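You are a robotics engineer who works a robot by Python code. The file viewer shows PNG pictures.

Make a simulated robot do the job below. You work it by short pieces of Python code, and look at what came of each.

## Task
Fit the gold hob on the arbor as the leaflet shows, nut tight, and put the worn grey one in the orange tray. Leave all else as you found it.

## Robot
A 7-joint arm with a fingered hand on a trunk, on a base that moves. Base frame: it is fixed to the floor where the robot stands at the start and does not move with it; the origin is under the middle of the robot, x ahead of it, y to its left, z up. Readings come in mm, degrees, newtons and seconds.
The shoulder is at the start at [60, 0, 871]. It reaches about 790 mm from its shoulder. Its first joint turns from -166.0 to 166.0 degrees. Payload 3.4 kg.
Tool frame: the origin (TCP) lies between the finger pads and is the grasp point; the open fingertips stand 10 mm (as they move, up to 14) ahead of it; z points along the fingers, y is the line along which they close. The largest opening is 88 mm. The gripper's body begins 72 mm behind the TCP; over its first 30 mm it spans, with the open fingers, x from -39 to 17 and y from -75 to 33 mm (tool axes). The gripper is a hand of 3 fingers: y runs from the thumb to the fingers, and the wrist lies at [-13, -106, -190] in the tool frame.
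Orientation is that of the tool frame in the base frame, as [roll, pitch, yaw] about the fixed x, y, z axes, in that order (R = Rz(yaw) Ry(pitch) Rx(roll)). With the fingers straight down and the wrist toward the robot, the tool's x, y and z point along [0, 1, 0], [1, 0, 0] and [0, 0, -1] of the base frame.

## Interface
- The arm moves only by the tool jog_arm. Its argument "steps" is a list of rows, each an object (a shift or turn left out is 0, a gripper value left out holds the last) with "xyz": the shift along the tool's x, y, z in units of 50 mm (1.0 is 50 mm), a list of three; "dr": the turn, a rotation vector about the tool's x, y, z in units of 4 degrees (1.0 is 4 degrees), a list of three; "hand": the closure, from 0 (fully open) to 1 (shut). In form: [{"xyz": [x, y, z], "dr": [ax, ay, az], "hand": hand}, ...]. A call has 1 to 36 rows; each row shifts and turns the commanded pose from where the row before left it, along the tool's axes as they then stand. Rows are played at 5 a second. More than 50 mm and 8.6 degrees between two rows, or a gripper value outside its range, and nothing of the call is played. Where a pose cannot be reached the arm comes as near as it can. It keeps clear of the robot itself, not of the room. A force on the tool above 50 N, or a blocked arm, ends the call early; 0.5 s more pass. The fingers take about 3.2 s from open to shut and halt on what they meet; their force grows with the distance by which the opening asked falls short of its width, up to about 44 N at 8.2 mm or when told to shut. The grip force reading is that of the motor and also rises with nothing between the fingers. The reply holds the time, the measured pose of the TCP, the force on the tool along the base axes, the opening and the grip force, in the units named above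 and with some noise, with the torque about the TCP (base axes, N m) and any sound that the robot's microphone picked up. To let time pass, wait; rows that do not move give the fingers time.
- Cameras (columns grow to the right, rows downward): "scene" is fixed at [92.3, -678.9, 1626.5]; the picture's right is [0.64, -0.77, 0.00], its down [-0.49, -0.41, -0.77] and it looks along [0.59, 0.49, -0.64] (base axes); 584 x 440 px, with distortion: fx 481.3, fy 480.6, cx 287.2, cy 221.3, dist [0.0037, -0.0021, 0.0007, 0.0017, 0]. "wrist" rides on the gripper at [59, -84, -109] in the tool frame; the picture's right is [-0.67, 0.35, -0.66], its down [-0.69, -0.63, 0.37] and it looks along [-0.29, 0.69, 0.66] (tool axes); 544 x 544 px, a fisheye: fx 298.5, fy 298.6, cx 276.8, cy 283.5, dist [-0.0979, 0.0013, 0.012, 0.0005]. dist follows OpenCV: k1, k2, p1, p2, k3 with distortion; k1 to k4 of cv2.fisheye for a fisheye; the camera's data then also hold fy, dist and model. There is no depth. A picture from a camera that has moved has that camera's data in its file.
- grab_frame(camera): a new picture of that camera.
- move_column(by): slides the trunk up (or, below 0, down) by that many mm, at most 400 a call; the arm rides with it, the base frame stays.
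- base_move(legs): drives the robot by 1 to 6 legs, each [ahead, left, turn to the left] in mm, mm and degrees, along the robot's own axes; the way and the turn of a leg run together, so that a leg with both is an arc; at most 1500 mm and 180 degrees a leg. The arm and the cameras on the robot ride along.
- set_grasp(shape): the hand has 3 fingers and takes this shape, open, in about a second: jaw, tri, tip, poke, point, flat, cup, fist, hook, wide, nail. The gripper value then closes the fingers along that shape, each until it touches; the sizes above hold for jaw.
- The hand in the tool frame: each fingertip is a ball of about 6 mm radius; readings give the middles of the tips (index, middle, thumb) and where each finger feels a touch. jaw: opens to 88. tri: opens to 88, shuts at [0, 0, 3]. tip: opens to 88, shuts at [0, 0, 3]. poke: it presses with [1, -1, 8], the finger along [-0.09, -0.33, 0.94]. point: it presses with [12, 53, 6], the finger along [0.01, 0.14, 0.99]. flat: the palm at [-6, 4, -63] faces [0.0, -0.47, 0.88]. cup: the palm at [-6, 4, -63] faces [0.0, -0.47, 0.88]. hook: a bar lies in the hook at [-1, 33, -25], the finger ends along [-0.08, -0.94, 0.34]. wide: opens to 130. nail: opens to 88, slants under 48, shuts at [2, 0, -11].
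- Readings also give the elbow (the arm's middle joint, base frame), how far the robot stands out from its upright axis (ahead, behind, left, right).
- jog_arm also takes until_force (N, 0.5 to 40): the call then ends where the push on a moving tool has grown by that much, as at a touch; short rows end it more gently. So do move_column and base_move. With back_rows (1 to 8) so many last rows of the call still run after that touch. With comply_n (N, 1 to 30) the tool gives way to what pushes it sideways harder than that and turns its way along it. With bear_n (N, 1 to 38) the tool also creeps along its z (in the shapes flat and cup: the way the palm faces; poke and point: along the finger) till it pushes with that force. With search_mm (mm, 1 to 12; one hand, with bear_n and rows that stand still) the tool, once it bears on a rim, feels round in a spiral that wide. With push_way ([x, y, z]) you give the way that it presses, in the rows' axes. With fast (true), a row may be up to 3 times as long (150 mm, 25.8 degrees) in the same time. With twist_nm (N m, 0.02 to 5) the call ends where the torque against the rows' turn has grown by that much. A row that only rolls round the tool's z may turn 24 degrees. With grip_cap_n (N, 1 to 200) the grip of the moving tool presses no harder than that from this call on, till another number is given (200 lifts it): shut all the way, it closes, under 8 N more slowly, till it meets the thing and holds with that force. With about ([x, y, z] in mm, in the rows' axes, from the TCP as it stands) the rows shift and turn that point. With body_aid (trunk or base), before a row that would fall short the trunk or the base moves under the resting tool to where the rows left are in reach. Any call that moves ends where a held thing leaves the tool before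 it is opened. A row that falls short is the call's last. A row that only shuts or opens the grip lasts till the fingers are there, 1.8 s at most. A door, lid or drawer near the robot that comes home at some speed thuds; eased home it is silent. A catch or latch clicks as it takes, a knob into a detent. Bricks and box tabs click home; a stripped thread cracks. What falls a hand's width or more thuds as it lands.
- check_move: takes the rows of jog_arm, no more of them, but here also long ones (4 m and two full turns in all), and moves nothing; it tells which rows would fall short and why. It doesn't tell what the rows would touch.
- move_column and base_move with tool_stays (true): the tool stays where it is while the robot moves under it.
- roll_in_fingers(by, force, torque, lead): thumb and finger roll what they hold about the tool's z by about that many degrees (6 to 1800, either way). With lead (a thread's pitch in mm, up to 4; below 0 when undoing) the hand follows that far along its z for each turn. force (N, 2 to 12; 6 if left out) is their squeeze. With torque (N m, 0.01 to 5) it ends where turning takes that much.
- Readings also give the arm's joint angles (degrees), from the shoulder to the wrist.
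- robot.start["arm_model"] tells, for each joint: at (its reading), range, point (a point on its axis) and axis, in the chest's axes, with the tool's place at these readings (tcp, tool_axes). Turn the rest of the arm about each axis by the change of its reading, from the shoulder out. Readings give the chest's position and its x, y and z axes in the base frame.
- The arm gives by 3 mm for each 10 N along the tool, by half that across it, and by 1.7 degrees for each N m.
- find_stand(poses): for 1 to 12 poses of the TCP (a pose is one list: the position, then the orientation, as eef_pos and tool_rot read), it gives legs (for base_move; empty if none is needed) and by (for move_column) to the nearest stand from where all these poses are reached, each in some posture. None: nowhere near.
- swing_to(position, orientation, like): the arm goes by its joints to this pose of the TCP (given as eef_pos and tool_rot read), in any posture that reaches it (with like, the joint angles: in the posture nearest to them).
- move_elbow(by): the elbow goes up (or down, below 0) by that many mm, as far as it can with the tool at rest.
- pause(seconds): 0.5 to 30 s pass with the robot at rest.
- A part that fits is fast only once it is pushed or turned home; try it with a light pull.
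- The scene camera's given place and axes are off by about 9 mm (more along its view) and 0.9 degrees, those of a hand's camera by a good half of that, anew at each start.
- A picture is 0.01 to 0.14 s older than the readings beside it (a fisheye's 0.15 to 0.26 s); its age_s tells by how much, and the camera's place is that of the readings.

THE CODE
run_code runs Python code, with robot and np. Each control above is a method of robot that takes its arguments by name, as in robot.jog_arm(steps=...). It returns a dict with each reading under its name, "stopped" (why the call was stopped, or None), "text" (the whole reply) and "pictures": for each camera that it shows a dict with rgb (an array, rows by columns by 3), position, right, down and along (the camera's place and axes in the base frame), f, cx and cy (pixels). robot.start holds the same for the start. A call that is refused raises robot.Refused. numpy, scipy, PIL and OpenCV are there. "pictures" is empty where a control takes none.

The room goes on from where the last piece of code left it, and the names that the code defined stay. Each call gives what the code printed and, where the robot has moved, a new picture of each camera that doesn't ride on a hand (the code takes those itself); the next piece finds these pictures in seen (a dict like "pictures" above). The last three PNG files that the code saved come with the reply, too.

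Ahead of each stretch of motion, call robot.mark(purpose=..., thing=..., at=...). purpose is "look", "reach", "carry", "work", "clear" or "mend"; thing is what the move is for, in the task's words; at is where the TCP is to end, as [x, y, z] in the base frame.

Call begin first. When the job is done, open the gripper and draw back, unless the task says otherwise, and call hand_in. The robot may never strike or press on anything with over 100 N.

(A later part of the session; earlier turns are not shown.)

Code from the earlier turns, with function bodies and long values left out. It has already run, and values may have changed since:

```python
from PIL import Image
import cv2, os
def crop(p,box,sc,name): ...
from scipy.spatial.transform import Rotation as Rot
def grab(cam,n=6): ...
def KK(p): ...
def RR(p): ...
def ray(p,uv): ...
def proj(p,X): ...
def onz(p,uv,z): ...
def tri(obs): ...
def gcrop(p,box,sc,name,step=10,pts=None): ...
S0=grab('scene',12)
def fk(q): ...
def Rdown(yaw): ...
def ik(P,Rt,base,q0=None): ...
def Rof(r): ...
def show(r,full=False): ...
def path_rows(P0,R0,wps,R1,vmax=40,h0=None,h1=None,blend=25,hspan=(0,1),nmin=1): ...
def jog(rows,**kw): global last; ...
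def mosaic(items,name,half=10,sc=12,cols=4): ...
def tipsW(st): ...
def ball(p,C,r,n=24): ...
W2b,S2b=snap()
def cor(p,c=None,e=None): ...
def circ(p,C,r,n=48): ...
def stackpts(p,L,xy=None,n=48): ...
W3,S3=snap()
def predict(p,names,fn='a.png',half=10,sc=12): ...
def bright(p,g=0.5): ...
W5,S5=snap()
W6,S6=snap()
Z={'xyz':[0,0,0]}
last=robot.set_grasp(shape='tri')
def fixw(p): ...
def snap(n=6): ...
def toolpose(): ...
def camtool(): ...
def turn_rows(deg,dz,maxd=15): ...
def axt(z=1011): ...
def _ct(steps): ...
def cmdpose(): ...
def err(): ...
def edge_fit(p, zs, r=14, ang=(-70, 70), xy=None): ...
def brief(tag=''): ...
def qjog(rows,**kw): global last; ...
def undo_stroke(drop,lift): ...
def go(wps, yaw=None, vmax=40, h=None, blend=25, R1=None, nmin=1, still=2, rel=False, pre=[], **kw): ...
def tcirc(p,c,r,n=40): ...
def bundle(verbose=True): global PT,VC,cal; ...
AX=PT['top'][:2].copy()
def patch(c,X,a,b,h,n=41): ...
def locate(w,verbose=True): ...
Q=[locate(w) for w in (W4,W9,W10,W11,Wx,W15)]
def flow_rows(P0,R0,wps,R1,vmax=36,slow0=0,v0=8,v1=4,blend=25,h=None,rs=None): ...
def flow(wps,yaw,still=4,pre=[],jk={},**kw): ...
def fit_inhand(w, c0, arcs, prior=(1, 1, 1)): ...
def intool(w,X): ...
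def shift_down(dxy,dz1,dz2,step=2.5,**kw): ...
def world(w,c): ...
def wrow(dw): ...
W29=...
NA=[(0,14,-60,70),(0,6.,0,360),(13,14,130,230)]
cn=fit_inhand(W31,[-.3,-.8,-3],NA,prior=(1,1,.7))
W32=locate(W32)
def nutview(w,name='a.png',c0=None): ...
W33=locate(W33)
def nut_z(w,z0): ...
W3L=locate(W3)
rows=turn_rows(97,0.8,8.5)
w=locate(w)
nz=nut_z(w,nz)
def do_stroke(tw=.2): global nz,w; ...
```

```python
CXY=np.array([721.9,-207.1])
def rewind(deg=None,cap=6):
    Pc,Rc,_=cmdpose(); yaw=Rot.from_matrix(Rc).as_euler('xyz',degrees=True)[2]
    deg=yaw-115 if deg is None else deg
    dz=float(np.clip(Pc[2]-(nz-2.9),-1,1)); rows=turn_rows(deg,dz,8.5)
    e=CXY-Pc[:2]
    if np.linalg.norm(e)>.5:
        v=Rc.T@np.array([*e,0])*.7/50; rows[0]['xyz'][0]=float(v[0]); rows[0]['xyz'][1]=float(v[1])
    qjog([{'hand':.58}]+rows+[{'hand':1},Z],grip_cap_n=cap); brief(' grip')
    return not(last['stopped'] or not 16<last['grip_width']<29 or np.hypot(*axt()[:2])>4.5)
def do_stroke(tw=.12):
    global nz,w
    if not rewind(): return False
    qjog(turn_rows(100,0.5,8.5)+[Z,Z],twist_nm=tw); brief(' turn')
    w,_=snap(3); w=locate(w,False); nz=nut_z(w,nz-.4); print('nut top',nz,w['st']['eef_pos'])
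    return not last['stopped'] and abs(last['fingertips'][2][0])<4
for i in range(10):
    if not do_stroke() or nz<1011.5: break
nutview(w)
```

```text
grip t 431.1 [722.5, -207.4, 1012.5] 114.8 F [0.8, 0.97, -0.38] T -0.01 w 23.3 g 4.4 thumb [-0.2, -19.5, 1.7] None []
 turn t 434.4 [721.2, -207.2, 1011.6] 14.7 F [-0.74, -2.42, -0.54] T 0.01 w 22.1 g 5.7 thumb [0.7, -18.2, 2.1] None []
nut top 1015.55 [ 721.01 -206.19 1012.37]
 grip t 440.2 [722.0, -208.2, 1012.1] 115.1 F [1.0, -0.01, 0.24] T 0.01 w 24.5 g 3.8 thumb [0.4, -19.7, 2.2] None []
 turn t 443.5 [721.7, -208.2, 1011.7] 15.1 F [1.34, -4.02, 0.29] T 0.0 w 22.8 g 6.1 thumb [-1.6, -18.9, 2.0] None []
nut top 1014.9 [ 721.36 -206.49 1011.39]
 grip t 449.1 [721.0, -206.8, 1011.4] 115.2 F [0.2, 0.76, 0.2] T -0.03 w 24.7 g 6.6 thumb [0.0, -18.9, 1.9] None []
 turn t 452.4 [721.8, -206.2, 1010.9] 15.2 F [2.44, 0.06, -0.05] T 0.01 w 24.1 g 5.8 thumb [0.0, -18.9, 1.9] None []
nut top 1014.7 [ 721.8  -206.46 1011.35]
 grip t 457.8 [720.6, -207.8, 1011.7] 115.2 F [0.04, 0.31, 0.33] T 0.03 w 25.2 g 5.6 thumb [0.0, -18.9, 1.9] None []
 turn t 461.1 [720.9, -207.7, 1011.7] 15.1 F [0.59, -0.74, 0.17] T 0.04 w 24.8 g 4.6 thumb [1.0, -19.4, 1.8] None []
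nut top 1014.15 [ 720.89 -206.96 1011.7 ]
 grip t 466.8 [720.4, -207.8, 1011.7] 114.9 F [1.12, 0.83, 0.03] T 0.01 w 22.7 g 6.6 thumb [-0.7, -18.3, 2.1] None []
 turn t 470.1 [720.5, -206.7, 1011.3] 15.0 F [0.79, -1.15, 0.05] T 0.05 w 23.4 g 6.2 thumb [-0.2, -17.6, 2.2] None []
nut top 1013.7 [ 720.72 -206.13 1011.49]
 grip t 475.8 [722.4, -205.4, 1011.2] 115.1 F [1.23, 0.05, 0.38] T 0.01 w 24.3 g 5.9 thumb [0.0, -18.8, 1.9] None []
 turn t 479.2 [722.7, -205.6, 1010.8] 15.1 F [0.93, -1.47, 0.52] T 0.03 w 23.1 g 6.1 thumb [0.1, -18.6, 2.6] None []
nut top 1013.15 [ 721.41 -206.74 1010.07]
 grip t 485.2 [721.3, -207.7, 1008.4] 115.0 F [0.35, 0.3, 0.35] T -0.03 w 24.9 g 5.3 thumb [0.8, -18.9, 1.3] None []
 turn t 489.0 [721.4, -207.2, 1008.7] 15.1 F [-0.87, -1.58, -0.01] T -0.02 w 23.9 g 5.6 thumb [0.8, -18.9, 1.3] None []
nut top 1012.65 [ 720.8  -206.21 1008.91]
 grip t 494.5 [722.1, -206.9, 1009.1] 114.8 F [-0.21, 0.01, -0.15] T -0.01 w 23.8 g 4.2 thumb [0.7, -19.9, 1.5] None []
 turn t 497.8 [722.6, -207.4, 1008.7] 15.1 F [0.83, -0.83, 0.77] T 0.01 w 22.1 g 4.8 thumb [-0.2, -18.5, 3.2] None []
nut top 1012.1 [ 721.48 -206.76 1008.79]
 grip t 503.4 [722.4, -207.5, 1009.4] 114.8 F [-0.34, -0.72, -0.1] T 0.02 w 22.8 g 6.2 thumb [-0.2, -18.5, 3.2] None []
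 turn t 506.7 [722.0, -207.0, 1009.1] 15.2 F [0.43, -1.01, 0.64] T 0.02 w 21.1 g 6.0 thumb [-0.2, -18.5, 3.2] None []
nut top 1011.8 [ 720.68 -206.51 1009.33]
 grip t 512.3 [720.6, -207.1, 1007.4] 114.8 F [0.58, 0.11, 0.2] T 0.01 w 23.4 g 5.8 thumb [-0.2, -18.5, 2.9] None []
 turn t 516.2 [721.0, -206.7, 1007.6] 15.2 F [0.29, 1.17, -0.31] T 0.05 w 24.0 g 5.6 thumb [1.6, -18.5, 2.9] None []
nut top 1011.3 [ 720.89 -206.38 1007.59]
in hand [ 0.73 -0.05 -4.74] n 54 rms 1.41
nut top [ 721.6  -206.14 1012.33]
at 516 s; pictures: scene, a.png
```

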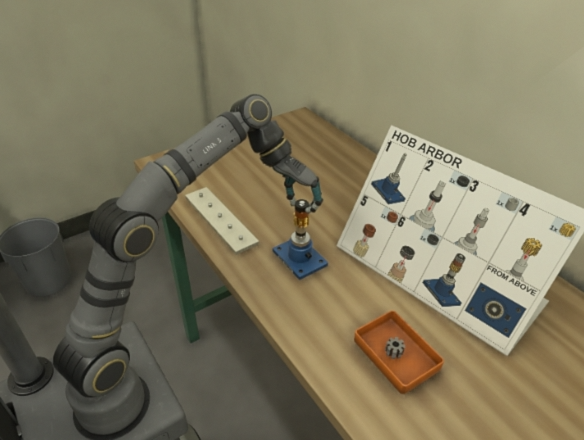

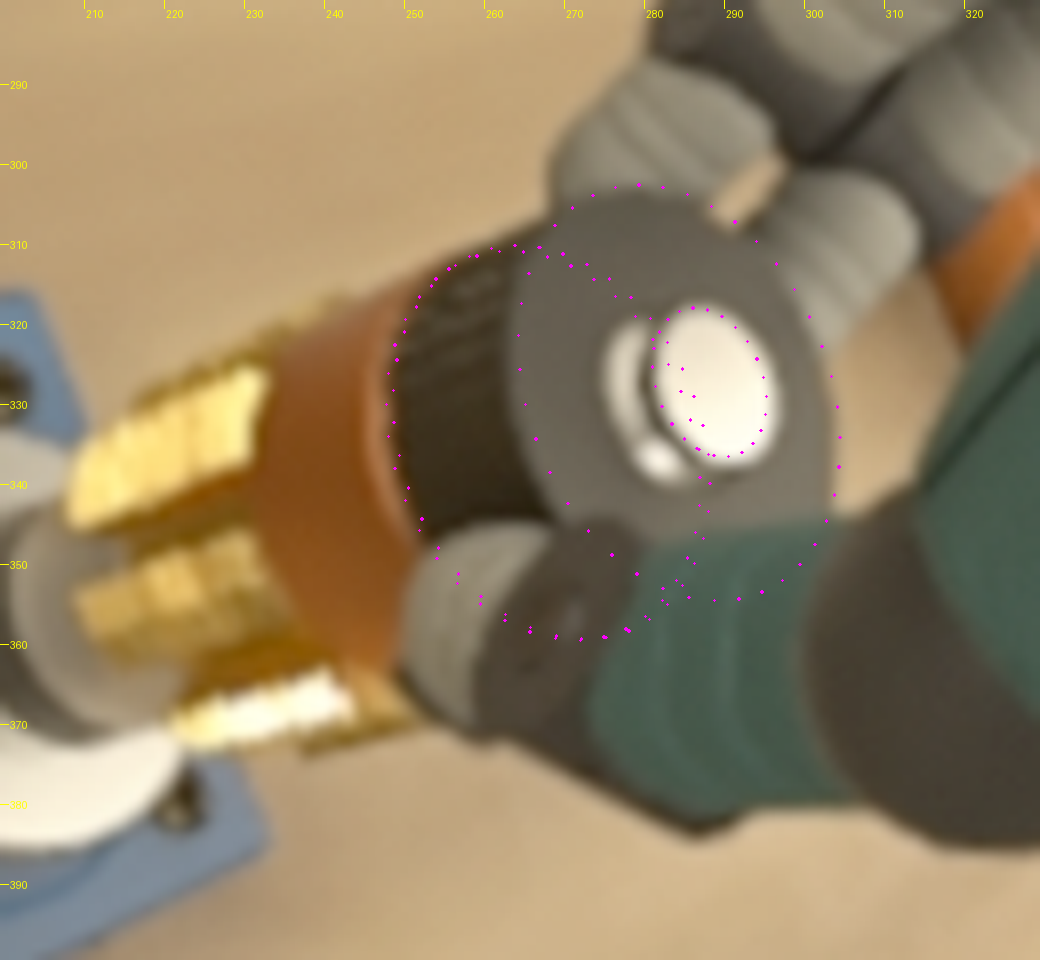

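```python
for i in range(3):
    if not rewind(cap=11): break
    qjog(turn_rows(100,0.4,6.5)+[Z,Z],twist_nm=.16); brief(' turn')
    w,_=snap(4); w=locate(w,False); nz=nut_z(w,nz-.4); print('nut top',nz,w['st']['eef_pos'])
    if last['stopped'] or abs(last['ft_torque'][2])>.1 or abs(last['fingertips'][2][0])>4: break
show(last); nutview(w); WA=w
```

```text
grip t 522.3 [722.0, -206.3, 1008.5] 114.8 F [-0.45, 0.56, 0.08] T 0.01 w 20.4 g 10.1 thumb [0.4, -18.7, 3.5] None []
 turn t 526.2 [722.1, -206.1, 1008.2] 15.3 F [-1.32, -0.13, -0.05] T 0.03 w 20.8 g 10.9 thumb [0.1, -17.5, 3.1] None []
nut top 1010.8 [ 721.25 -206.85 1008.27]
 grip t 532.1 [722.5, -207.1, 1006.7] 115.1 F [-0.27, 0.47, -0.04] T 0.02 w 21.1 g 10.9 thumb [0.0, -18.5, 3.0] None []
 turn t 534.6 [722.5, -206.7, 1006.4] 76.4 F [-0.4, 1.7, 0.1] T 0.16 w 19.7 g 10.7 thumb [-0.4, -19.8, 2.6] stopped in row 8: the torque grew by the amount asked; the commanded pose is now the measured one []
nut top 1011.0 [ 721.83 -206.47 1007.65]
time: 534.6 | eef_pos: [722.5, -206.7, 1006.4] | tool_rot: [180.0, 0.0, 76.4] | ft_force: [-0.4, 1.7, 0.1] | ft_torque: [0.0, 0.01, 0.16] | grip_width: 19.7 | finger_force: 10.7 | fingertips: [[8.0, 15.0, 3.9], [-7.3, 16.7, 2.8], [-0.4, -19.8, 2.6]] | touch: [[6.5, 11.6, 4.0], [-5.6, 13.7, 2.1], [-0.1, -15.2, 3.3]] | joint angles: [-0.3, 7.1, -0.1, 75.7, 1.0, 60.0, -1.7] | joints allow a turn about the tool's z of: [80.0, -70.0] | stopped in row 8: the torque grew by the amount asked; the commanded pose is now the measured one
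in hand [-0.61 -1.18 -3.57] n 59 rms 0.88
nut top [ 720.53 -206.75 1011.21]
at 535 s; pictures: scene, a.png
```

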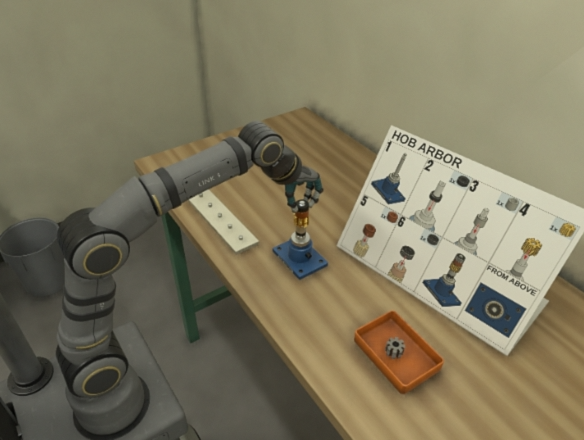

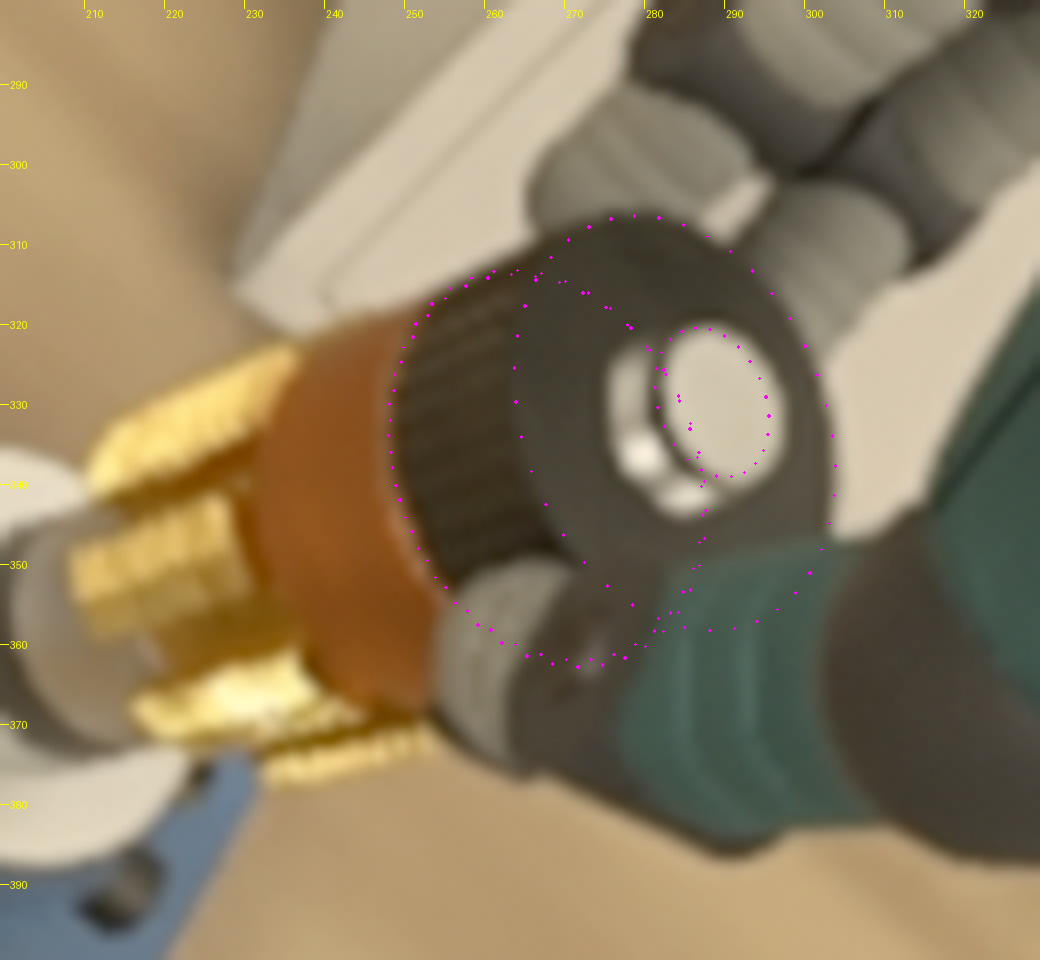

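```python
jog([{'hand':1},Z,Z]+[{'dr':[0,0,.5]}]*15+[Z],grip_cap_n=26,twist_nm=.32)
WB,SB=snap(); WB=locate(WB); print(nut_z(WB,1011))
def unwrap(w,z0,z1,r=14):
    c=cor(w); t=np.radians(np.arange(40,200,.15)); zz=np.arange(z1,z0,-.1)
    X=np.stack([AX[0]+r*np.cos(t)[None]+0*zz[:,None],AX[1]+r*np.sin(t)[None]+0*zz[:,None],zz[:,None]+0*t[None]],-1)
    uv=proj(c,X.reshape(-1,3)).astype(np.float32).reshape(len(zz),len(t),2)
    return cv2.remap(bright(w,.45)['rgb'],uv[...,0],uv[...,1],cv2.INTER_CUBIC)
Image.fromarray(np.vstack([unwrap(x,996,1012) for x in (WA,WB)])).save('b.png')
nutview(WB)
```

```text
time: 540.3 | eef_pos: [730.5, -208.9, 1006.2] | tool_rot: [179.7, -0.3, 47.2] | ft_force: [14.3, -1.8, -1.3] | ft_torque: [0.07, -0.04, 0.1] | grip_width: 10.8 | finger_force: 26.1 | fingertips: [[5.3, 7.5, 2.9], [-8.6, 10.8, 2.6], [10.8, 8.7, -7.4]] | touch: [[6.1, 8.3, 0.1], [-7.7, 6.8, 2.1], -] | joint angles: [-9.3, 10.8, -1.2, 71.4, -22.1, 67.5, 38.8] | joints allow a turn about the tool's z of: [50.0, -100.0] | stopped in row 18: the held thing left the tool; the commanded pose is now the measured one
located [ 730.99 -207.95 1006.13] [179.6   -0.26  47.28] read [730.5, -208.9, 1006.2] n 19 rms 0.15 ['hA', 'hB', 'rC']
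1010.95
in hand [ 0.94 -0.84 -2.15] n 27 rms 1.3
nut top [ 731.   -206.68 1008.28]
at 541 s; pictures: scene, b.png, a.png
```

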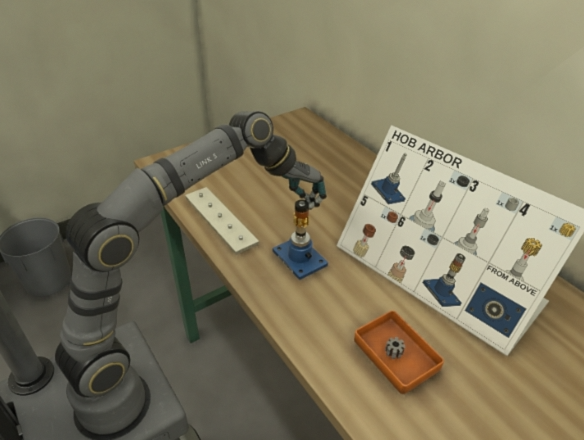

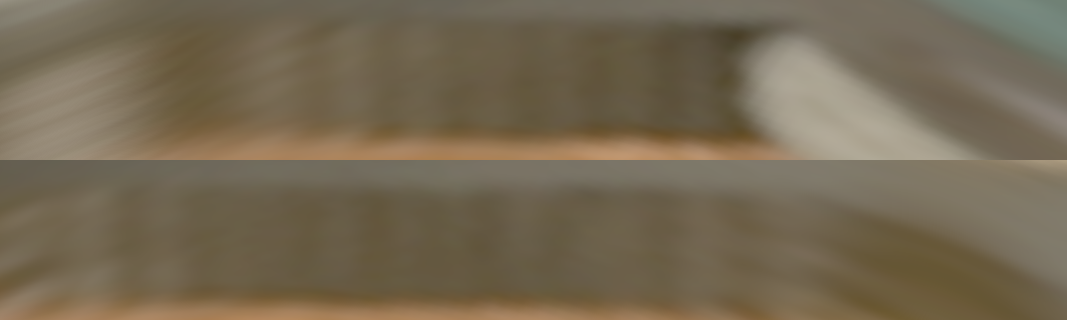

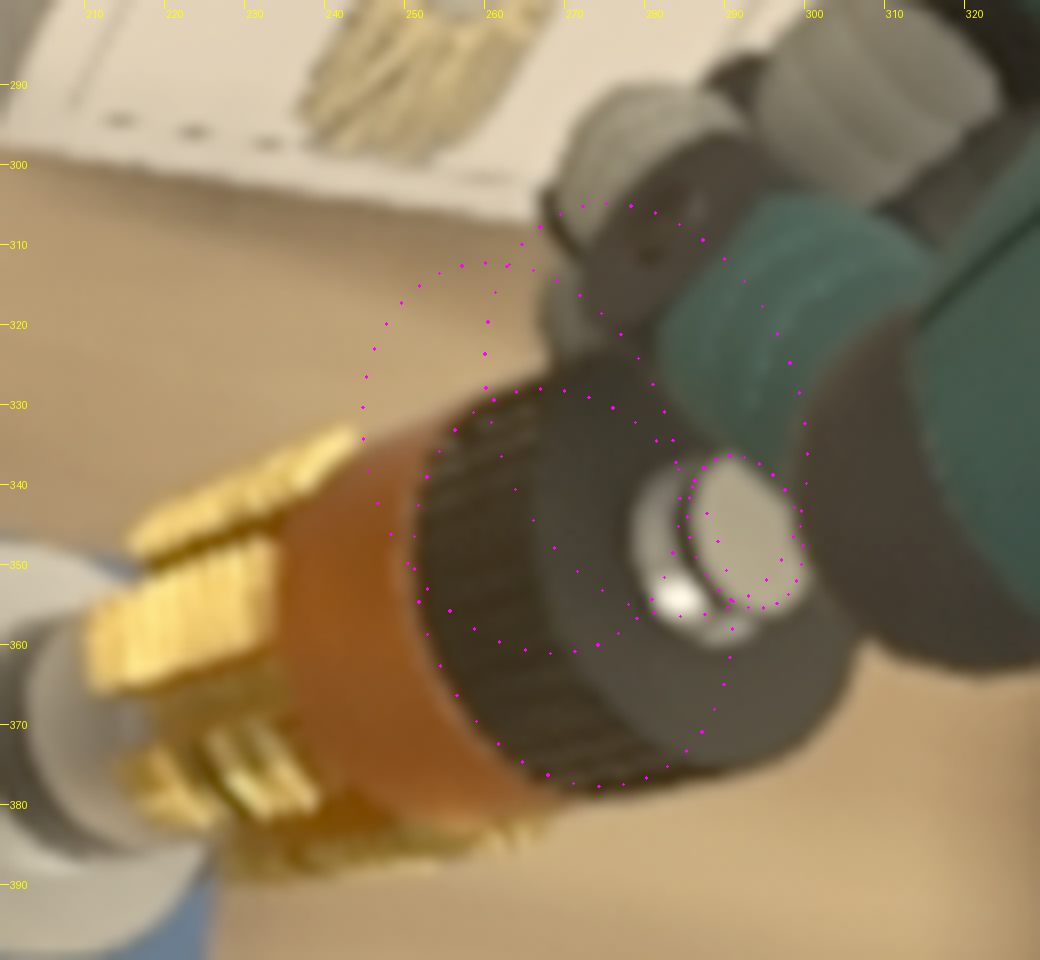

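```python
robot.mark(purpose='mend',thing='nut (grip it anew to tighten it)',at=[721.9,-207.1,1006.8])
jog([{'xyz':[.02,.05,-.04]},{'xyz':[0,.02,-.16]},{'xyz':[0,0,-.18]},{'xyz':[0,0,-.08]},{'hand':.52}],grip_cap_n=5)
assert last['grip_width']>36
tgt=np.array([722.3,-207.1,1006.3])
flow([[tgt[0],tgt[1],1028],tgt],92,v0=3,v1=3,vmax=5,blend=6)
WC,SC=snap(); WC=locate(WC); print(nut_z(WC,1011),intool(WC,[*AX,1010.8]))
nutview(WC,c0=intool(WC,[*AX,1010.8]))
mosaic([('S0',S0,(300,235)),('now',SC,(300,235))],'b.png',half=50,sc=6,cols=2)
```

```text
time: 542.7 | eef_pos: [727.9, -208.7, 1030.1] | tool_rot: [179.7, -0.1, 47.0] | ft_force: [0.4, -0.7, 0.2] | ft_torque: [-0.01, -0.02, -0.02] | grip_width: 39.8 | finger_force: 0.0 | fingertips: [[8.8, 26.7, 4.3], [-8.1, 26.9, 3.0], [0.3, -26.8, 4.0]] | joint angles: [-9.1, 12.5, -1.1, 64.6, -21.4, 72.4, 36.8] | joints allow a turn about the tool's z of: [40.0, -90.0]
Traceback (most recent call last):
  File "code58", line 6, in <module>
    flow([[tgt[0],tgt[1],1028],tgt],92,v0=3,v1=3,vmax=5,blend=6)
    ~~~~^^^^^^^^^^^^^^^^^^^^^^^^^^^^^^^^^^^^^^^^^^^^^^^^^^^^^^^^
  File "code37", line 25, in flow
    jog(rows,**jk); print('   aim',wps[-1],len(rows))
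    ~~~^^^^^^^^^^^
  File "code7", line 34, in jog
    last=robot.jog_arm(steps=rows,**kw); log.append(last['text']); show(last); return last
Refused: row 1 steps farther than a row can; nothing moved
at 543 s; pictures: scene
```

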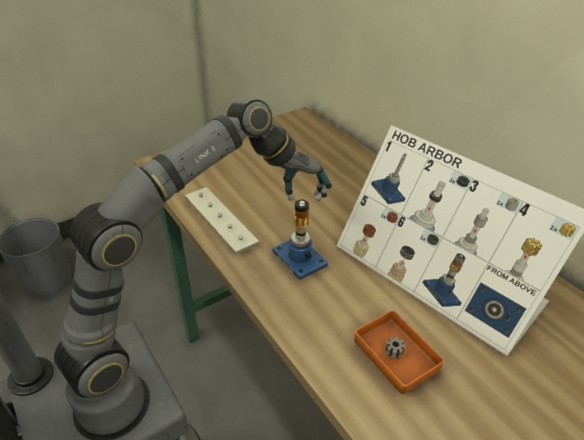

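```python
go([[tgt[0],tgt[1],1026],tgt],yaw=88,vmax=5,blend=6,still=4)
WC,SC=snap(); WC=locate(WC); print(nut_z(WC,1011),intool(WC,[*AX,1010.8]))
nutview(WC,c0=intool(WC,[*AX,1010.8]))
mosaic([('S0',S0,(300,235)),('now',SC,(300,235))],'b.png',half=50,sc=6,cols=2)
```

```text
time: 545.2 | eef_pos: [722.4, -204.5, 1006.7] | tool_rot: [-179.9, 0.1, 87.8] | ft_force: [0.1, -0.7, 0.4] | mean force: [-0.12, 0.03, -0.23] | ft_torque: [-0.02, -0.01, 0.01] | grip_width: 40.1 | finger_force: 0.0 | fingertips: [[8.8, 26.7, 4.3], [-8.1, 26.9, 3.0], [-0.2, -27.1, 2.9]] | joint angles: [3.8, 8.4, 1.4, 74.3, 10.1, 61.7, -17.3] | joints allow a turn about the tool's z of: [90.0, -60.0]
   aim [ 722.3 -207.1 1006.3] off [0.1 2.6 0.4]
located [ 722.26 -205.98 1007.14] [-179.95   -0.02   87.83] read [722.4, -204.5, 1006.7] n 25 rms 0.15 ['hA', 'hB', 'hC', 'rC', 'rD']
1011.2 [-1.01 -0.94 -3.66]
in hand [-1.01 -1.66 -4.43] n 62 rms 0.94
nut top [ 720.57 -206.93 1011.58]
at 545 s; pictures: scene, a.png, b.png
```

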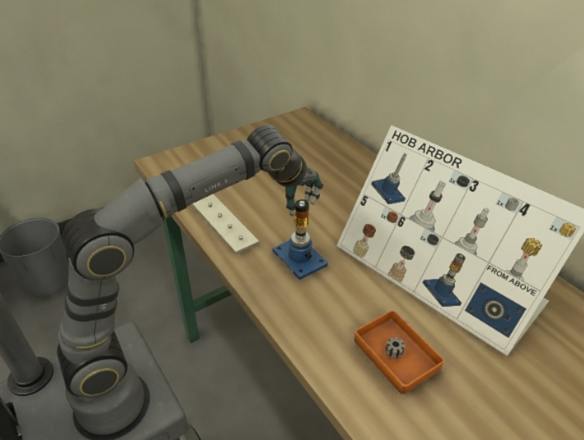

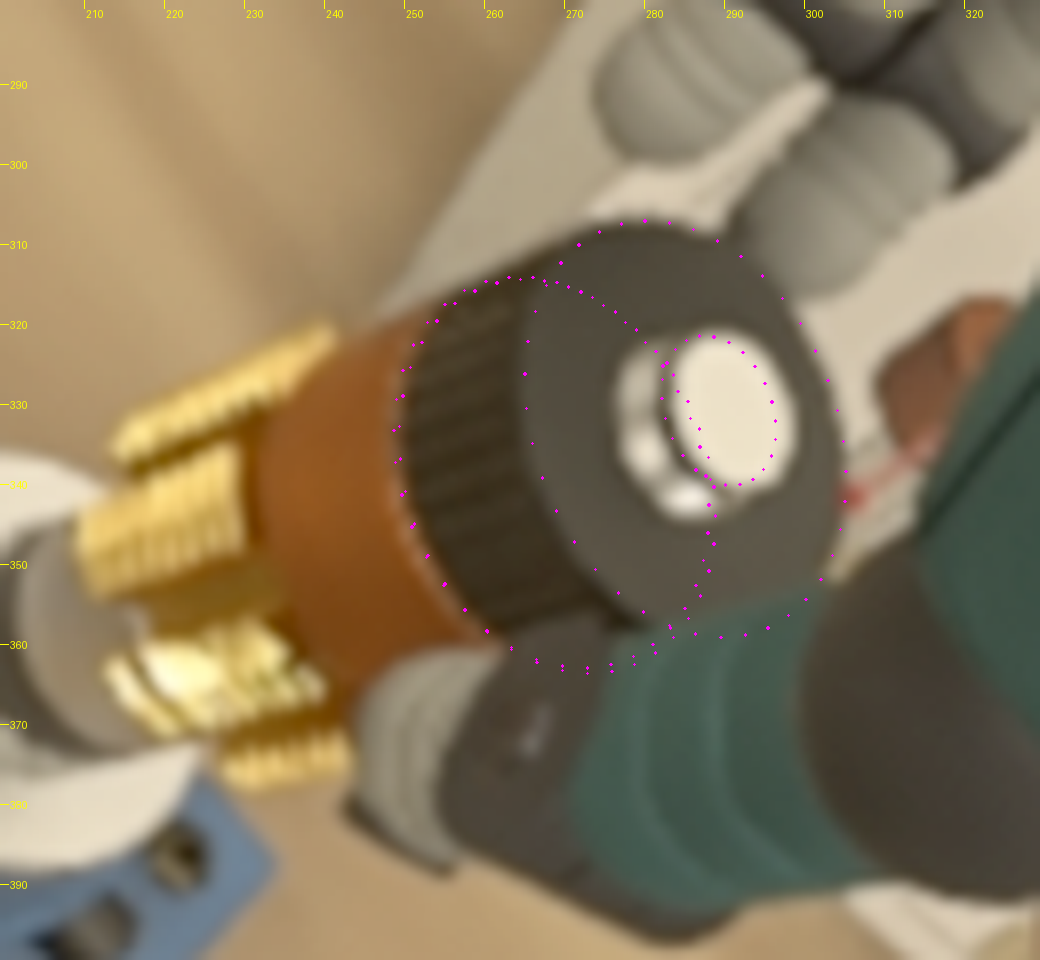

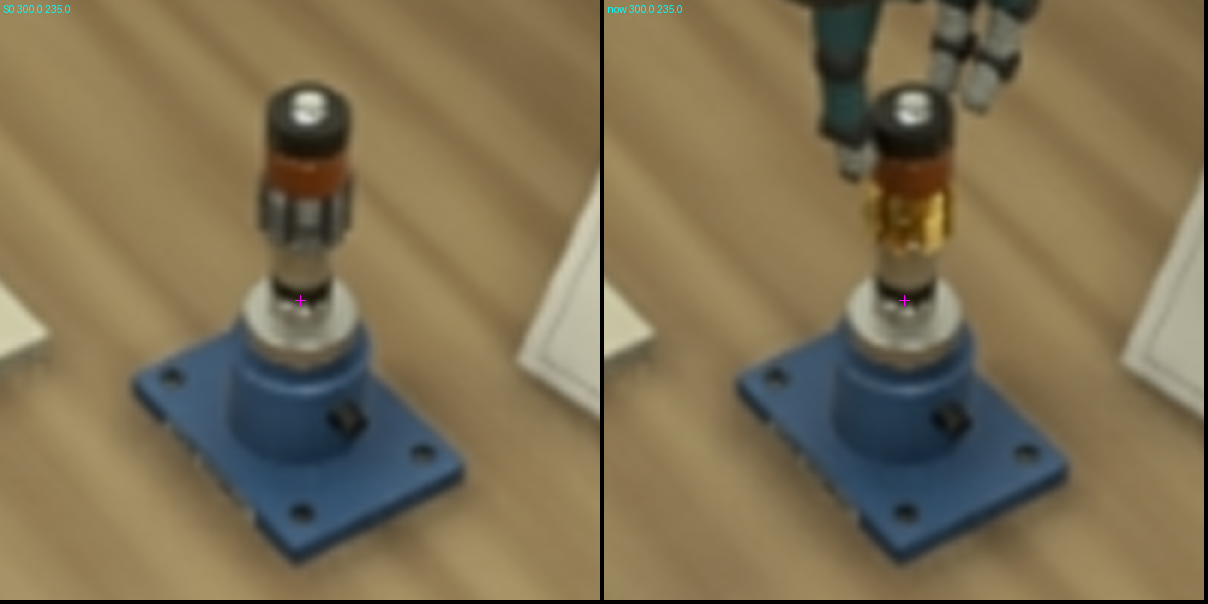

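```python
robot.mark(purpose='work',thing='nut (tighten it)',at=[722,-207,1006])
qjog([{'xyz':[-.016,0,.014],'hand':1},{'hand':1},Z,Z],grip_cap_n=16); brief('grip')
ws=[WC]
for i in range(3):
    qjog([{'dr':[0,0,.5]}]*3+[Z],twist_nm=.4); brief('turn'); print(last['fingertips'])
    w,_=snap(10); ws.append(locate(w,False))
    th=last['fingertips'][2]
    if last['stopped'] or last['ft_torque'][2]>.4 or abs(th[0])>4 or th[2]<0: break
def unwrap(w,z0,z1,r=14,a=(70,200)):
    c=cor(w); t=np.radians(np.arange(*a,.125)); zz=np.arange(z1,z0,-.125)
    X=np.stack([AX[0]+r*np.cos(t)[None]+0*zz[:,None],AX[1]+r*np.sin(t)[None]+0*zz[:,None],zz[:,None]+0*t[None]],-1)
    uv=proj(c,X.reshape(-1,3)).astype(np.float32).reshape(len(zz),len(t),2)
    return cv2.remap(w['rgb'].astype(np.float32),uv[...,0],uv[...,1],cv2.INTER_CUBIC)
Image.fromarray(np.clip(np.vstack([unwrap(x,995,1012) for x in [WA,WB]+ws])*6,0,255).astype(np.uint8)).save('b.png')
```

```text
grip t 546.6 [721.1, -206.1, 1004.0] 87.8 F [-0.44, -0.02, 0.05] T 0.01 w 21.0 g 15.7 thumb [0.8, -18.2, 2.9] None []
turn t 547.6 [721.6, -206.2, 1004.2] 82.5 F [-3.0, 2.5, 0.5] T 0.1 w 19.8 g 16.2 thumb [-1.3, -18.2, 3.5] None []
[[7.2, 14.8, 3.3], [-7.2, 17.6, 3.0], [-1.3, -18.2, 3.5]]
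turn t 548.8 [722.8, -204.3, 1005.0] 76.4 F [-1.7, 5.1, 0.4] T 0.15 w 20.2 g 16.2 thumb [1.2, -17.8, 2.0] None []
[[8.3, 14.1, 2.3], [-7.2, 17.6, 3.0], [1.2, -17.8, 2.0]]
turn t 549.8 [722.7, -204.3, 1005.2] 70.5 F [-2.5, 5.4, 0.2] T 0.13 w 20.2 g 15.6 thumb [2.8, -17.1, 1.8] None []
[[8.3, 14.1, 2.3], [-7.2, 17.6, 3.0], [2.8, -17.1, 1.8]]
at 550 s; pictures: scene, b.png
```

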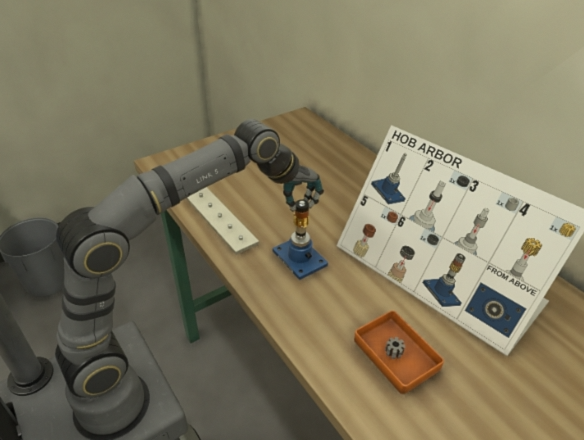

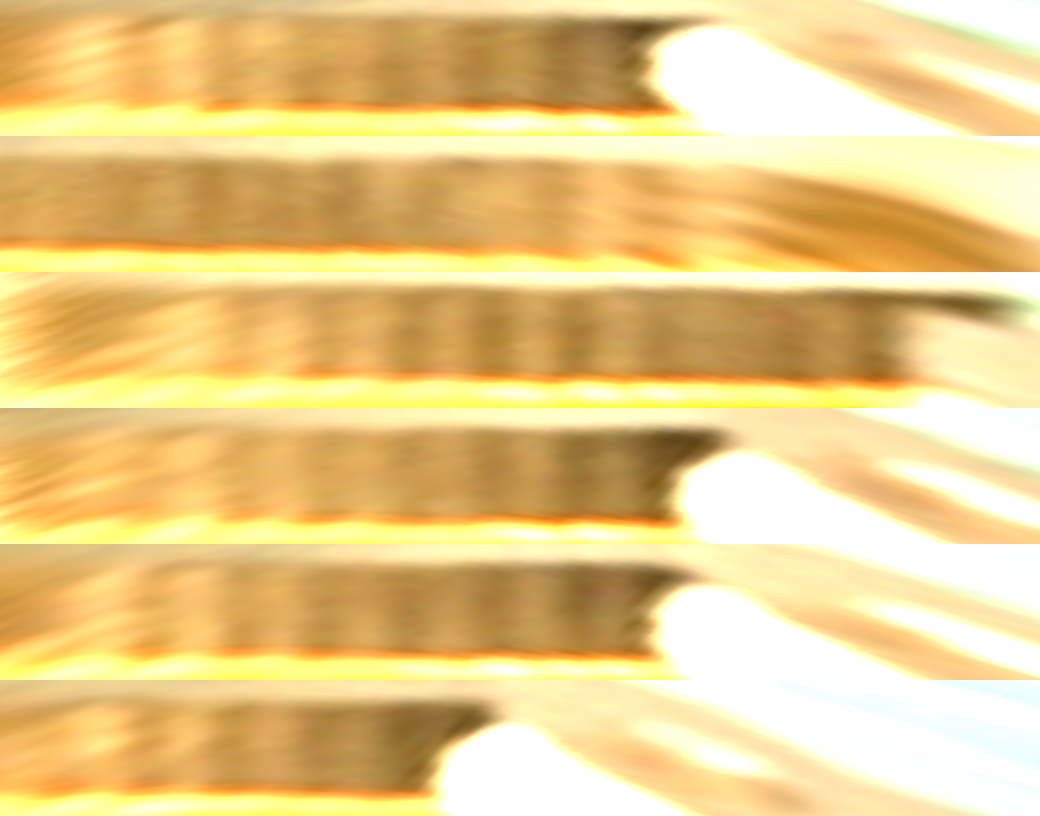

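```python
WD,SD=snap(12); WD=locate(WD)
mosaic([('start',bright(W3L,.5),proj(cor(W3L),[*AX,1005])[0]),('now',bright(WD,.5),proj(cor(WD),[*AX,1005])[0])],'a.png',half=42,sc=8,cols=2)
def edge_z(w,z0,r,ang,span=1.6):
    c=cor(w); d=AX-c['position'][:2]; a0=np.arctan2(d[1],d[0])
    g=(w['rgb']/255.).astype(np.float32); zz=np.arange(z0-span*2,z0+span*2,.05)
    t=a0+np.radians(np.linspace(*ang,60)); U=np.stack([np.cos(t),np.sin(t),0*t],1); v=[]
    for z in zz:
        uv=proj(c,np.array([*AX,z])+r*U).astype(np.float32); v.append(cv2.remap(g,uv[None,:,0],uv[None,:,1],cv2.INTER_CUBIC)[0].mean(0))
    from scipy.ndimage import gaussian_filter1d
    gr=np.linalg.norm(gaussian_filter1d(np.array(v),6,axis=0,order=1),axis=1); gr[np.abs(zz-z0)>span]=0
    return round(float(zz[gr.argmax()]),2)
for n,w in [('start far',locate(W2b,False)),('start',W3L),('1 turn',Q[0]),('WA',WA),('WB',WB),('WC',WC),('s1',ws[1]),('s2',ws[2]),('s3',ws[3]),('WD',WD)]:
    a=edge_z(w,1011,14,(-25,15)); b=edge_z(w,998.5,14,(150,185)); c_=edge_z(w,1011,6,(150,210)); d=edge_z(w,981.5,14,(150,185))
    print(n,'far top',a,'near bottom',b,'bore',c_,'spacer bottom',d)
for p in (S0,S2b,SC,SD): print(p['rgb'][196:221,300:303].mean(1)[:,0].round())
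```

```text
located [ 722.38 -204.06 1005.33] [179.99   0.1   72.06] read [722.7, -204.3, 1005.2] n 22 rms 0.15 ['hA', 'hB', 'hC', 'rC', 'rD']
start far far top 1010.75 near bottom 996.95 bore 1009.45 spacer bottom 980.45
start far top 1010.6 near bottom 997.25 bore 1009.65 spacer bottom 980.6
1 turn far top 1012.5 near bottom 997.85 bore 1011.55 spacer bottom 981.05
WA far top 1011.0 near bottom 997.75 bore 1010.1 spacer bottom 981.45
WB far top 1010.75 near bottom 997.25 bore 1009.7 spacer bottom 981.1
WC far top 1011.2 near bottom 997.95 bore 1010.4 spacer bottom 981.2
s1 far top 1010.55 near bottom 997.2 bore 1009.6 spacer bottom 980.65
s2 far top 1010.6 near bottom 997.35 bore 1009.75 spacer bottom 980.8
s3 far top 1010.5 near bottom 997.25 bore 1009.6 spacer bottom 980.45
WD far top 1010.5 near bottom 997.2 bore 1009.6 spacer bottom 980.45
[150. 151. 146. 104.  97. 190. 200. 168. 185. 188.  93.  54.  39.  28.
  29.  41.  81. 106.  93.  90.  89.  84.  86. 103.  99.]
[150. 151. 146. 104.  96. 189. 199. 167. 184. 186.  92.  52.  37.  27.
  28.  39.  75. 100.  89.  86.  85.  81.  83. 102.  99.]
[150. 150. 146. 102.  86. 168. 178. 149. 167. 175.  83.  42.  31.  24.
  26.  34.  63.  84.  79.  80.  80.  78.  82.  92.  92.]
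[150. 150. 146. 104.  91. 178. 185. 153. 172. 178.  83.  41.  34.  26.
  27.  35.  64.  94.  85.  84.  84.  81.  83.  98.  96.]
at 550 s; pictures: a.png
```

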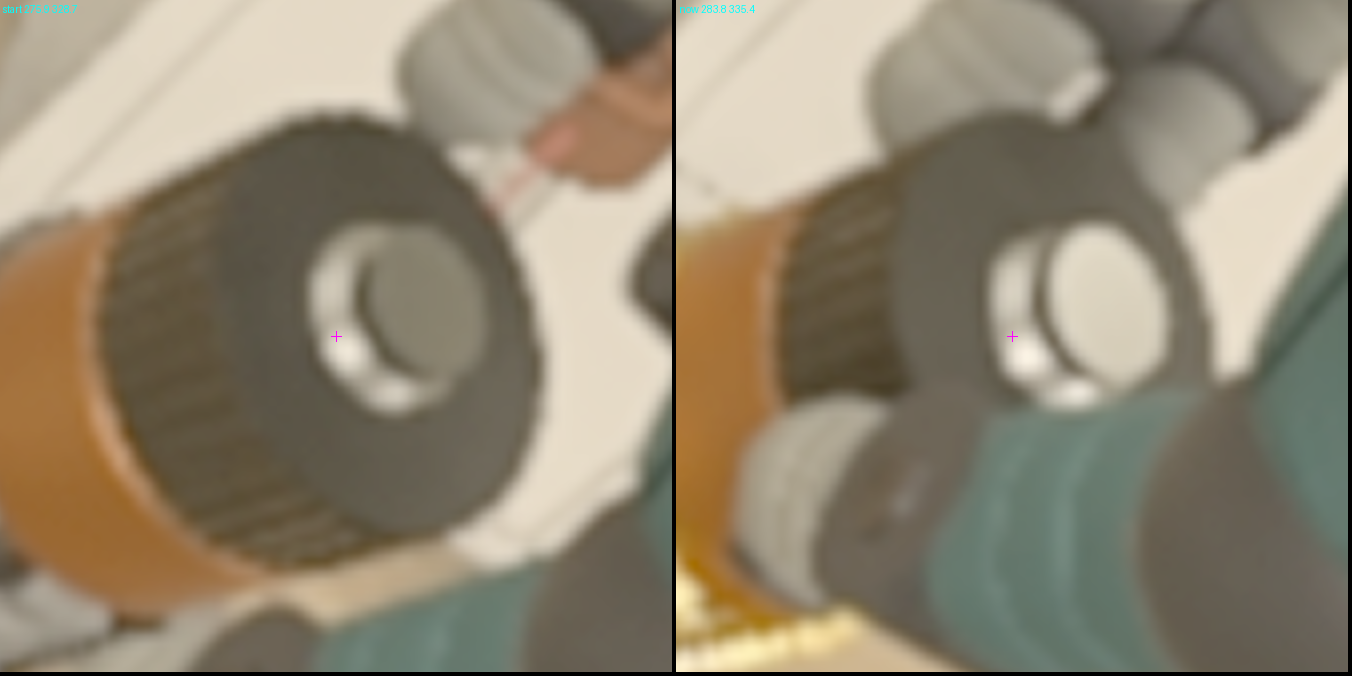

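```python
Image.fromarray(np.clip(np.vstack([unwrap(x,960,980,16,(60,200)) for x in [W29,W33,WA,WB,WC,ws[1],ws[2],WD]]),0,255).astype(np.uint8)).save('b.png')
def knurl(w,a=(85,150)):
    u=unwrap(w,1000.5,1008,14,a).mean((0,2)); t=np.arange(*a,.125); u=u-np.polyval(np.polyfit(t-120,u,4),t-120); u*=np.hanning(len(u))
    ns=np.arange(20,80); F=np.array([np.sum(u*np.exp(-1j*n*np.radians(t))) for n in ns])
    k=np.abs(F).argmax(); return ns[k],np.round(np.abs(F[k])),{n:round(float(-np.degrees(np.angle(F[n-20]))/n),1) for n in (32,36)}
for n,w,a in [('start',W3L,(85,170)),('WA',WA,(85,148)),('WB',WB,(70,150)),('WC',WC,(95,175)),('s1',ws[1],(90,150)),('s2',ws[2],(88,148)),('WD',WD,(80,122))]: print(n,knurl(w,a))
```

```text
start (np.int64(34), np.float64(223.0), {32: -1.3, 36: 2.8})
WA (np.int64(34), np.float64(185.0), {32: 1.2, 36: 3.9})
WB (np.int64(26), np.float64(169.0), {32: -4.9, 36: -0.5})
WC (np.int64(34), np.float64(351.0), {32: 2.0, 36: -3.4})
s1 (np.int64(35), np.float64(163.0), {32: 2.7, 36: -4.1})
s2 (np.int64(34), np.float64(196.0), {32: 3.1, 36: -4.1})
WD (np.int64(33), np.float64(178.0), {32: 3.2, 36: 4.0})
at 550 s; pictures: b.png
```

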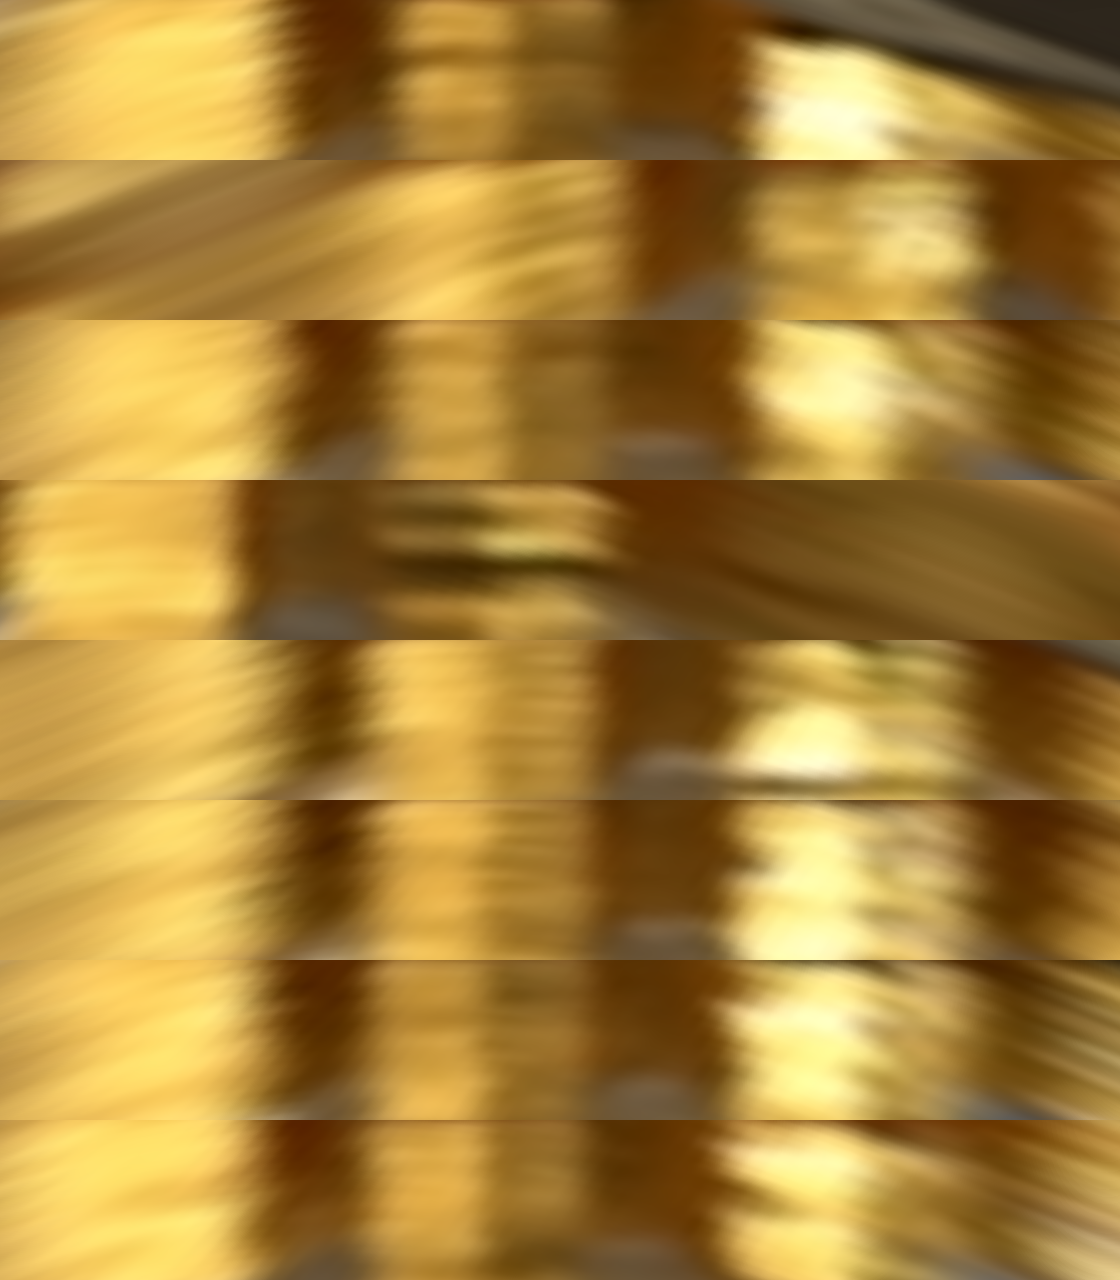

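```python
tgt=np.array([722.1,-209.2,1005.8])
robot.mark(purpose='work',thing='nut (tighten it)',at=[722,-208,1006])
go([tgt],yaw=90,pre=[{'hand':.55}],still=4,nmin=4)
WE,_=snap(8); WE=locate(WE); a=intool(WE,[*AX,1010.6]); print(a)
d=np.clip(a[:2]-np.array([1.3,-.7]),-1.5,1.5)*.7
qjog([{'xyz':[d[0]/50,d[1]/50,0],'hand':1},{'hand':1},Z,Z],grip_cap_n=22); brief('grip'); print(last['fingertips'],last['ft_force'])
WF,_=snap(8); WF=locate(WF); print(intool(WF,[*AX,1010.6]))
if abs(last['fingertips'][2][0])<3.5 and not last['stopped']:
    qjog([{'dr':[0,0,1]}]*3,twist_nm=.42); brief('turn'); print(last['fingertips'],last['ft_force'],last['ft_torque'])
    WG,_=snap(8); WG=locate(WG); print(intool(WG,[*AX,1010.6]))
    Image.fromarray(np.clip(np.vstack([unwrap(x,995,1012) for x in [WC,WE,WF,WG]])*5,0,255).astype(np.uint8)).save('b.png')
```

```text
time: 553.6 | eef_pos: [723.0, -208.9, 1006.7] | tool_rot: [179.7, -0.2, 89.9] | ft_force: [-0.2, -0.4, 0.3] | mean force: [-0.07, -0.13, 0.4] | ft_torque: [0.0, 0.01, -0.02] | grip_width: 38.8 | finger_force: 0.1 | fingertips: [[6.8, 24.7, 2.3], [-7.9, 25.9, 3.0], [-0.3, -27.5, 3.1]] | joint angles: [4.9, 9.0, 1.3, 73.7, 12.6, 62.1, -21.1] | joints allow a turn about the tool's z of: [100.0, -60.0]
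   aim [ 722.1 -209.2 1005.8] off [0.9 0.3 0.9]
located [ 722.65 -209.21 1006.58] [179.74  -0.2   90.01] read [723.0, -208.9, 1006.7] n 28 rms 0.17 ['hA', 'hB', 'hC', 'hD', 'rC', 'rD']
[ 2.28 -1.34 -4.02]
grip t 555.6 [722.2, -208.9, 1006.6] 89.9 F [-1.03, -0.43, -0.03] T -0.01 w 20.5 g 21.5 thumb [0.2, -18.9, 3.1] None []
[[7.3, 15.8, 3.0], [-9.5, 15.1, 3.1], [0.2, -18.9, 3.1]] [-1.6, -0.3, -0.7]
located [ 721.98 -208.03 1007.07] [179.75  -0.21  89.99] read [722.2, -208.9, 1006.6] n 27 rms 0.16 ['hA', 'hB', 'hC', 'rC', 'rD']
[ 1.09 -0.67 -3.53]
turn t 556.8 [723.1, -206.3, 1006.1] 78.3 F [-0.5, 2.9, 0.2] T 0.18 w 19.7 g 22.5 thumb [-4.6, -18.5, 2.4] None []
[[7.8, 14.6, 3.3], [-7.9, 14.9, 3.1], [-4.6, -18.5, 2.4]] [-0.5, 2.9, 0.2] [0.02, -0.01, 0.18]
located [ 721.86 -207.01 1006.6 ] [179.69  -0.19  78.85] read [723.1, -206.3, 1006.1] n 23 rms 0.15 ['hA', 'hB', 'hC', 'rC', 'rD']
[-0.04 -0.54 -4.01]
at 557 s; pictures: scene, b.png
```

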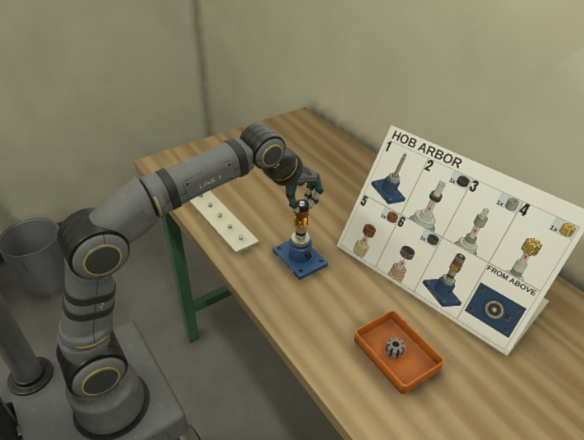

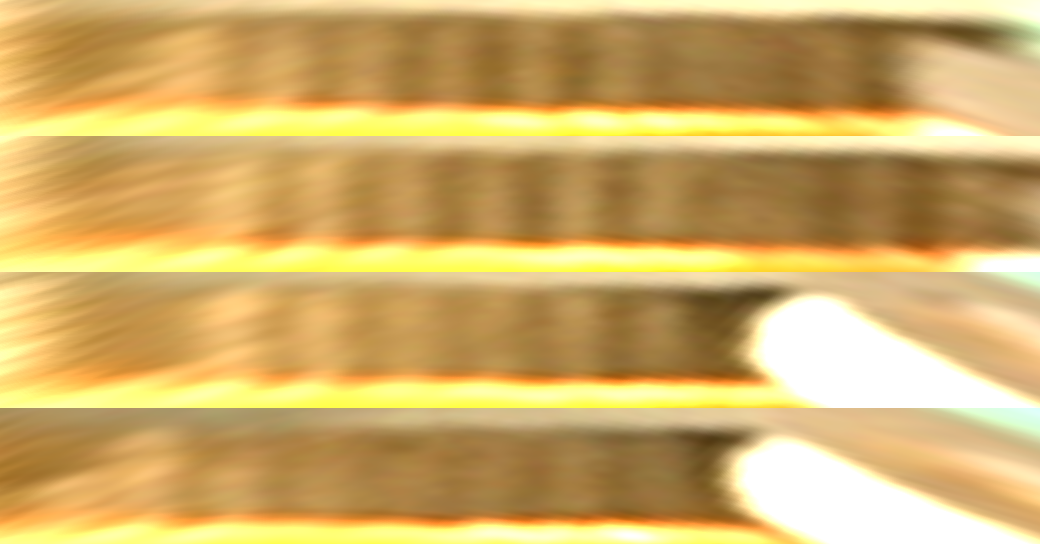

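```python
ws2=[WF,WG]
for i in range(2):
    qjog([{'dr':[0,0,1]}]*2,twist_nm=.3); brief('turn'); print(last['fingertips'],last['ft_force'],last['ft_torque'])
    w,_=snap(10); w=locate(w); print(intool(w,[*AX,1010.6])); ws2.append(w)
    th=last['fingertips'][2]
    if last['stopped'] or last['ft_torque'][2]>.38 or th[0]>2 or th[0]<-9 or th[2]<0: break
Image.fromarray(np.clip(np.vstack([unwrap(x,995,1012) for x in ws2])*5,0,255).astype(np.uint8)).save('b.png')
gcrop(bright(w,.7),(200,280,330,400),8,'a.png',10)
```

```text
turn t 557.8 [721.3, -208.3, 1006.5] 70.0 F [-1.3, -0.8, 0.3] T 0.14 w 18.9 g 22.0 thumb [-2.8, -18.8, 2.1] None []
[[6.7, 16.2, 3.3], [-8.7, 14.3, 2.3], [-2.8, -18.8, 2.1]] [-1.3, -0.8, 0.3] [0.01, 0.03, 0.14]
located [ 721.06 -209.82 1006.68] [179.72   0.03  70.45] read [721.3, -208.3, 1006.5] n 21 rms 0.15 ['hA', 'hB', 'hC', 'rC', 'rD']
[ 2.78 -0.73 -3.92]
turn t 558.8 [720.8, -208.6, 1006.2] 62.2 F [-2.8, -0.6, -0.2] T 0.23 w 18.6 g 21.7 thumb [-2.8, -17.1, 2.0] None []
[[8.2, 15.5, 3.3], [-9.8, 12.6, 2.5], [-2.8, -17.1, 2.0]] [-2.8, -0.6, -0.2] [0.0, -0.02, 0.23]
located [ 720.26 -209.9  1006.36] [179.6   -0.01  62.88] read [720.8, -208.6, 1006.2] n 20 rms 0.16 ['hA', 'hB', 'hC', 'rC', 'rD']
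[ 3.1  -0.4  -4.24]
at 559 s; pictures: scene, b.png, a.png
```

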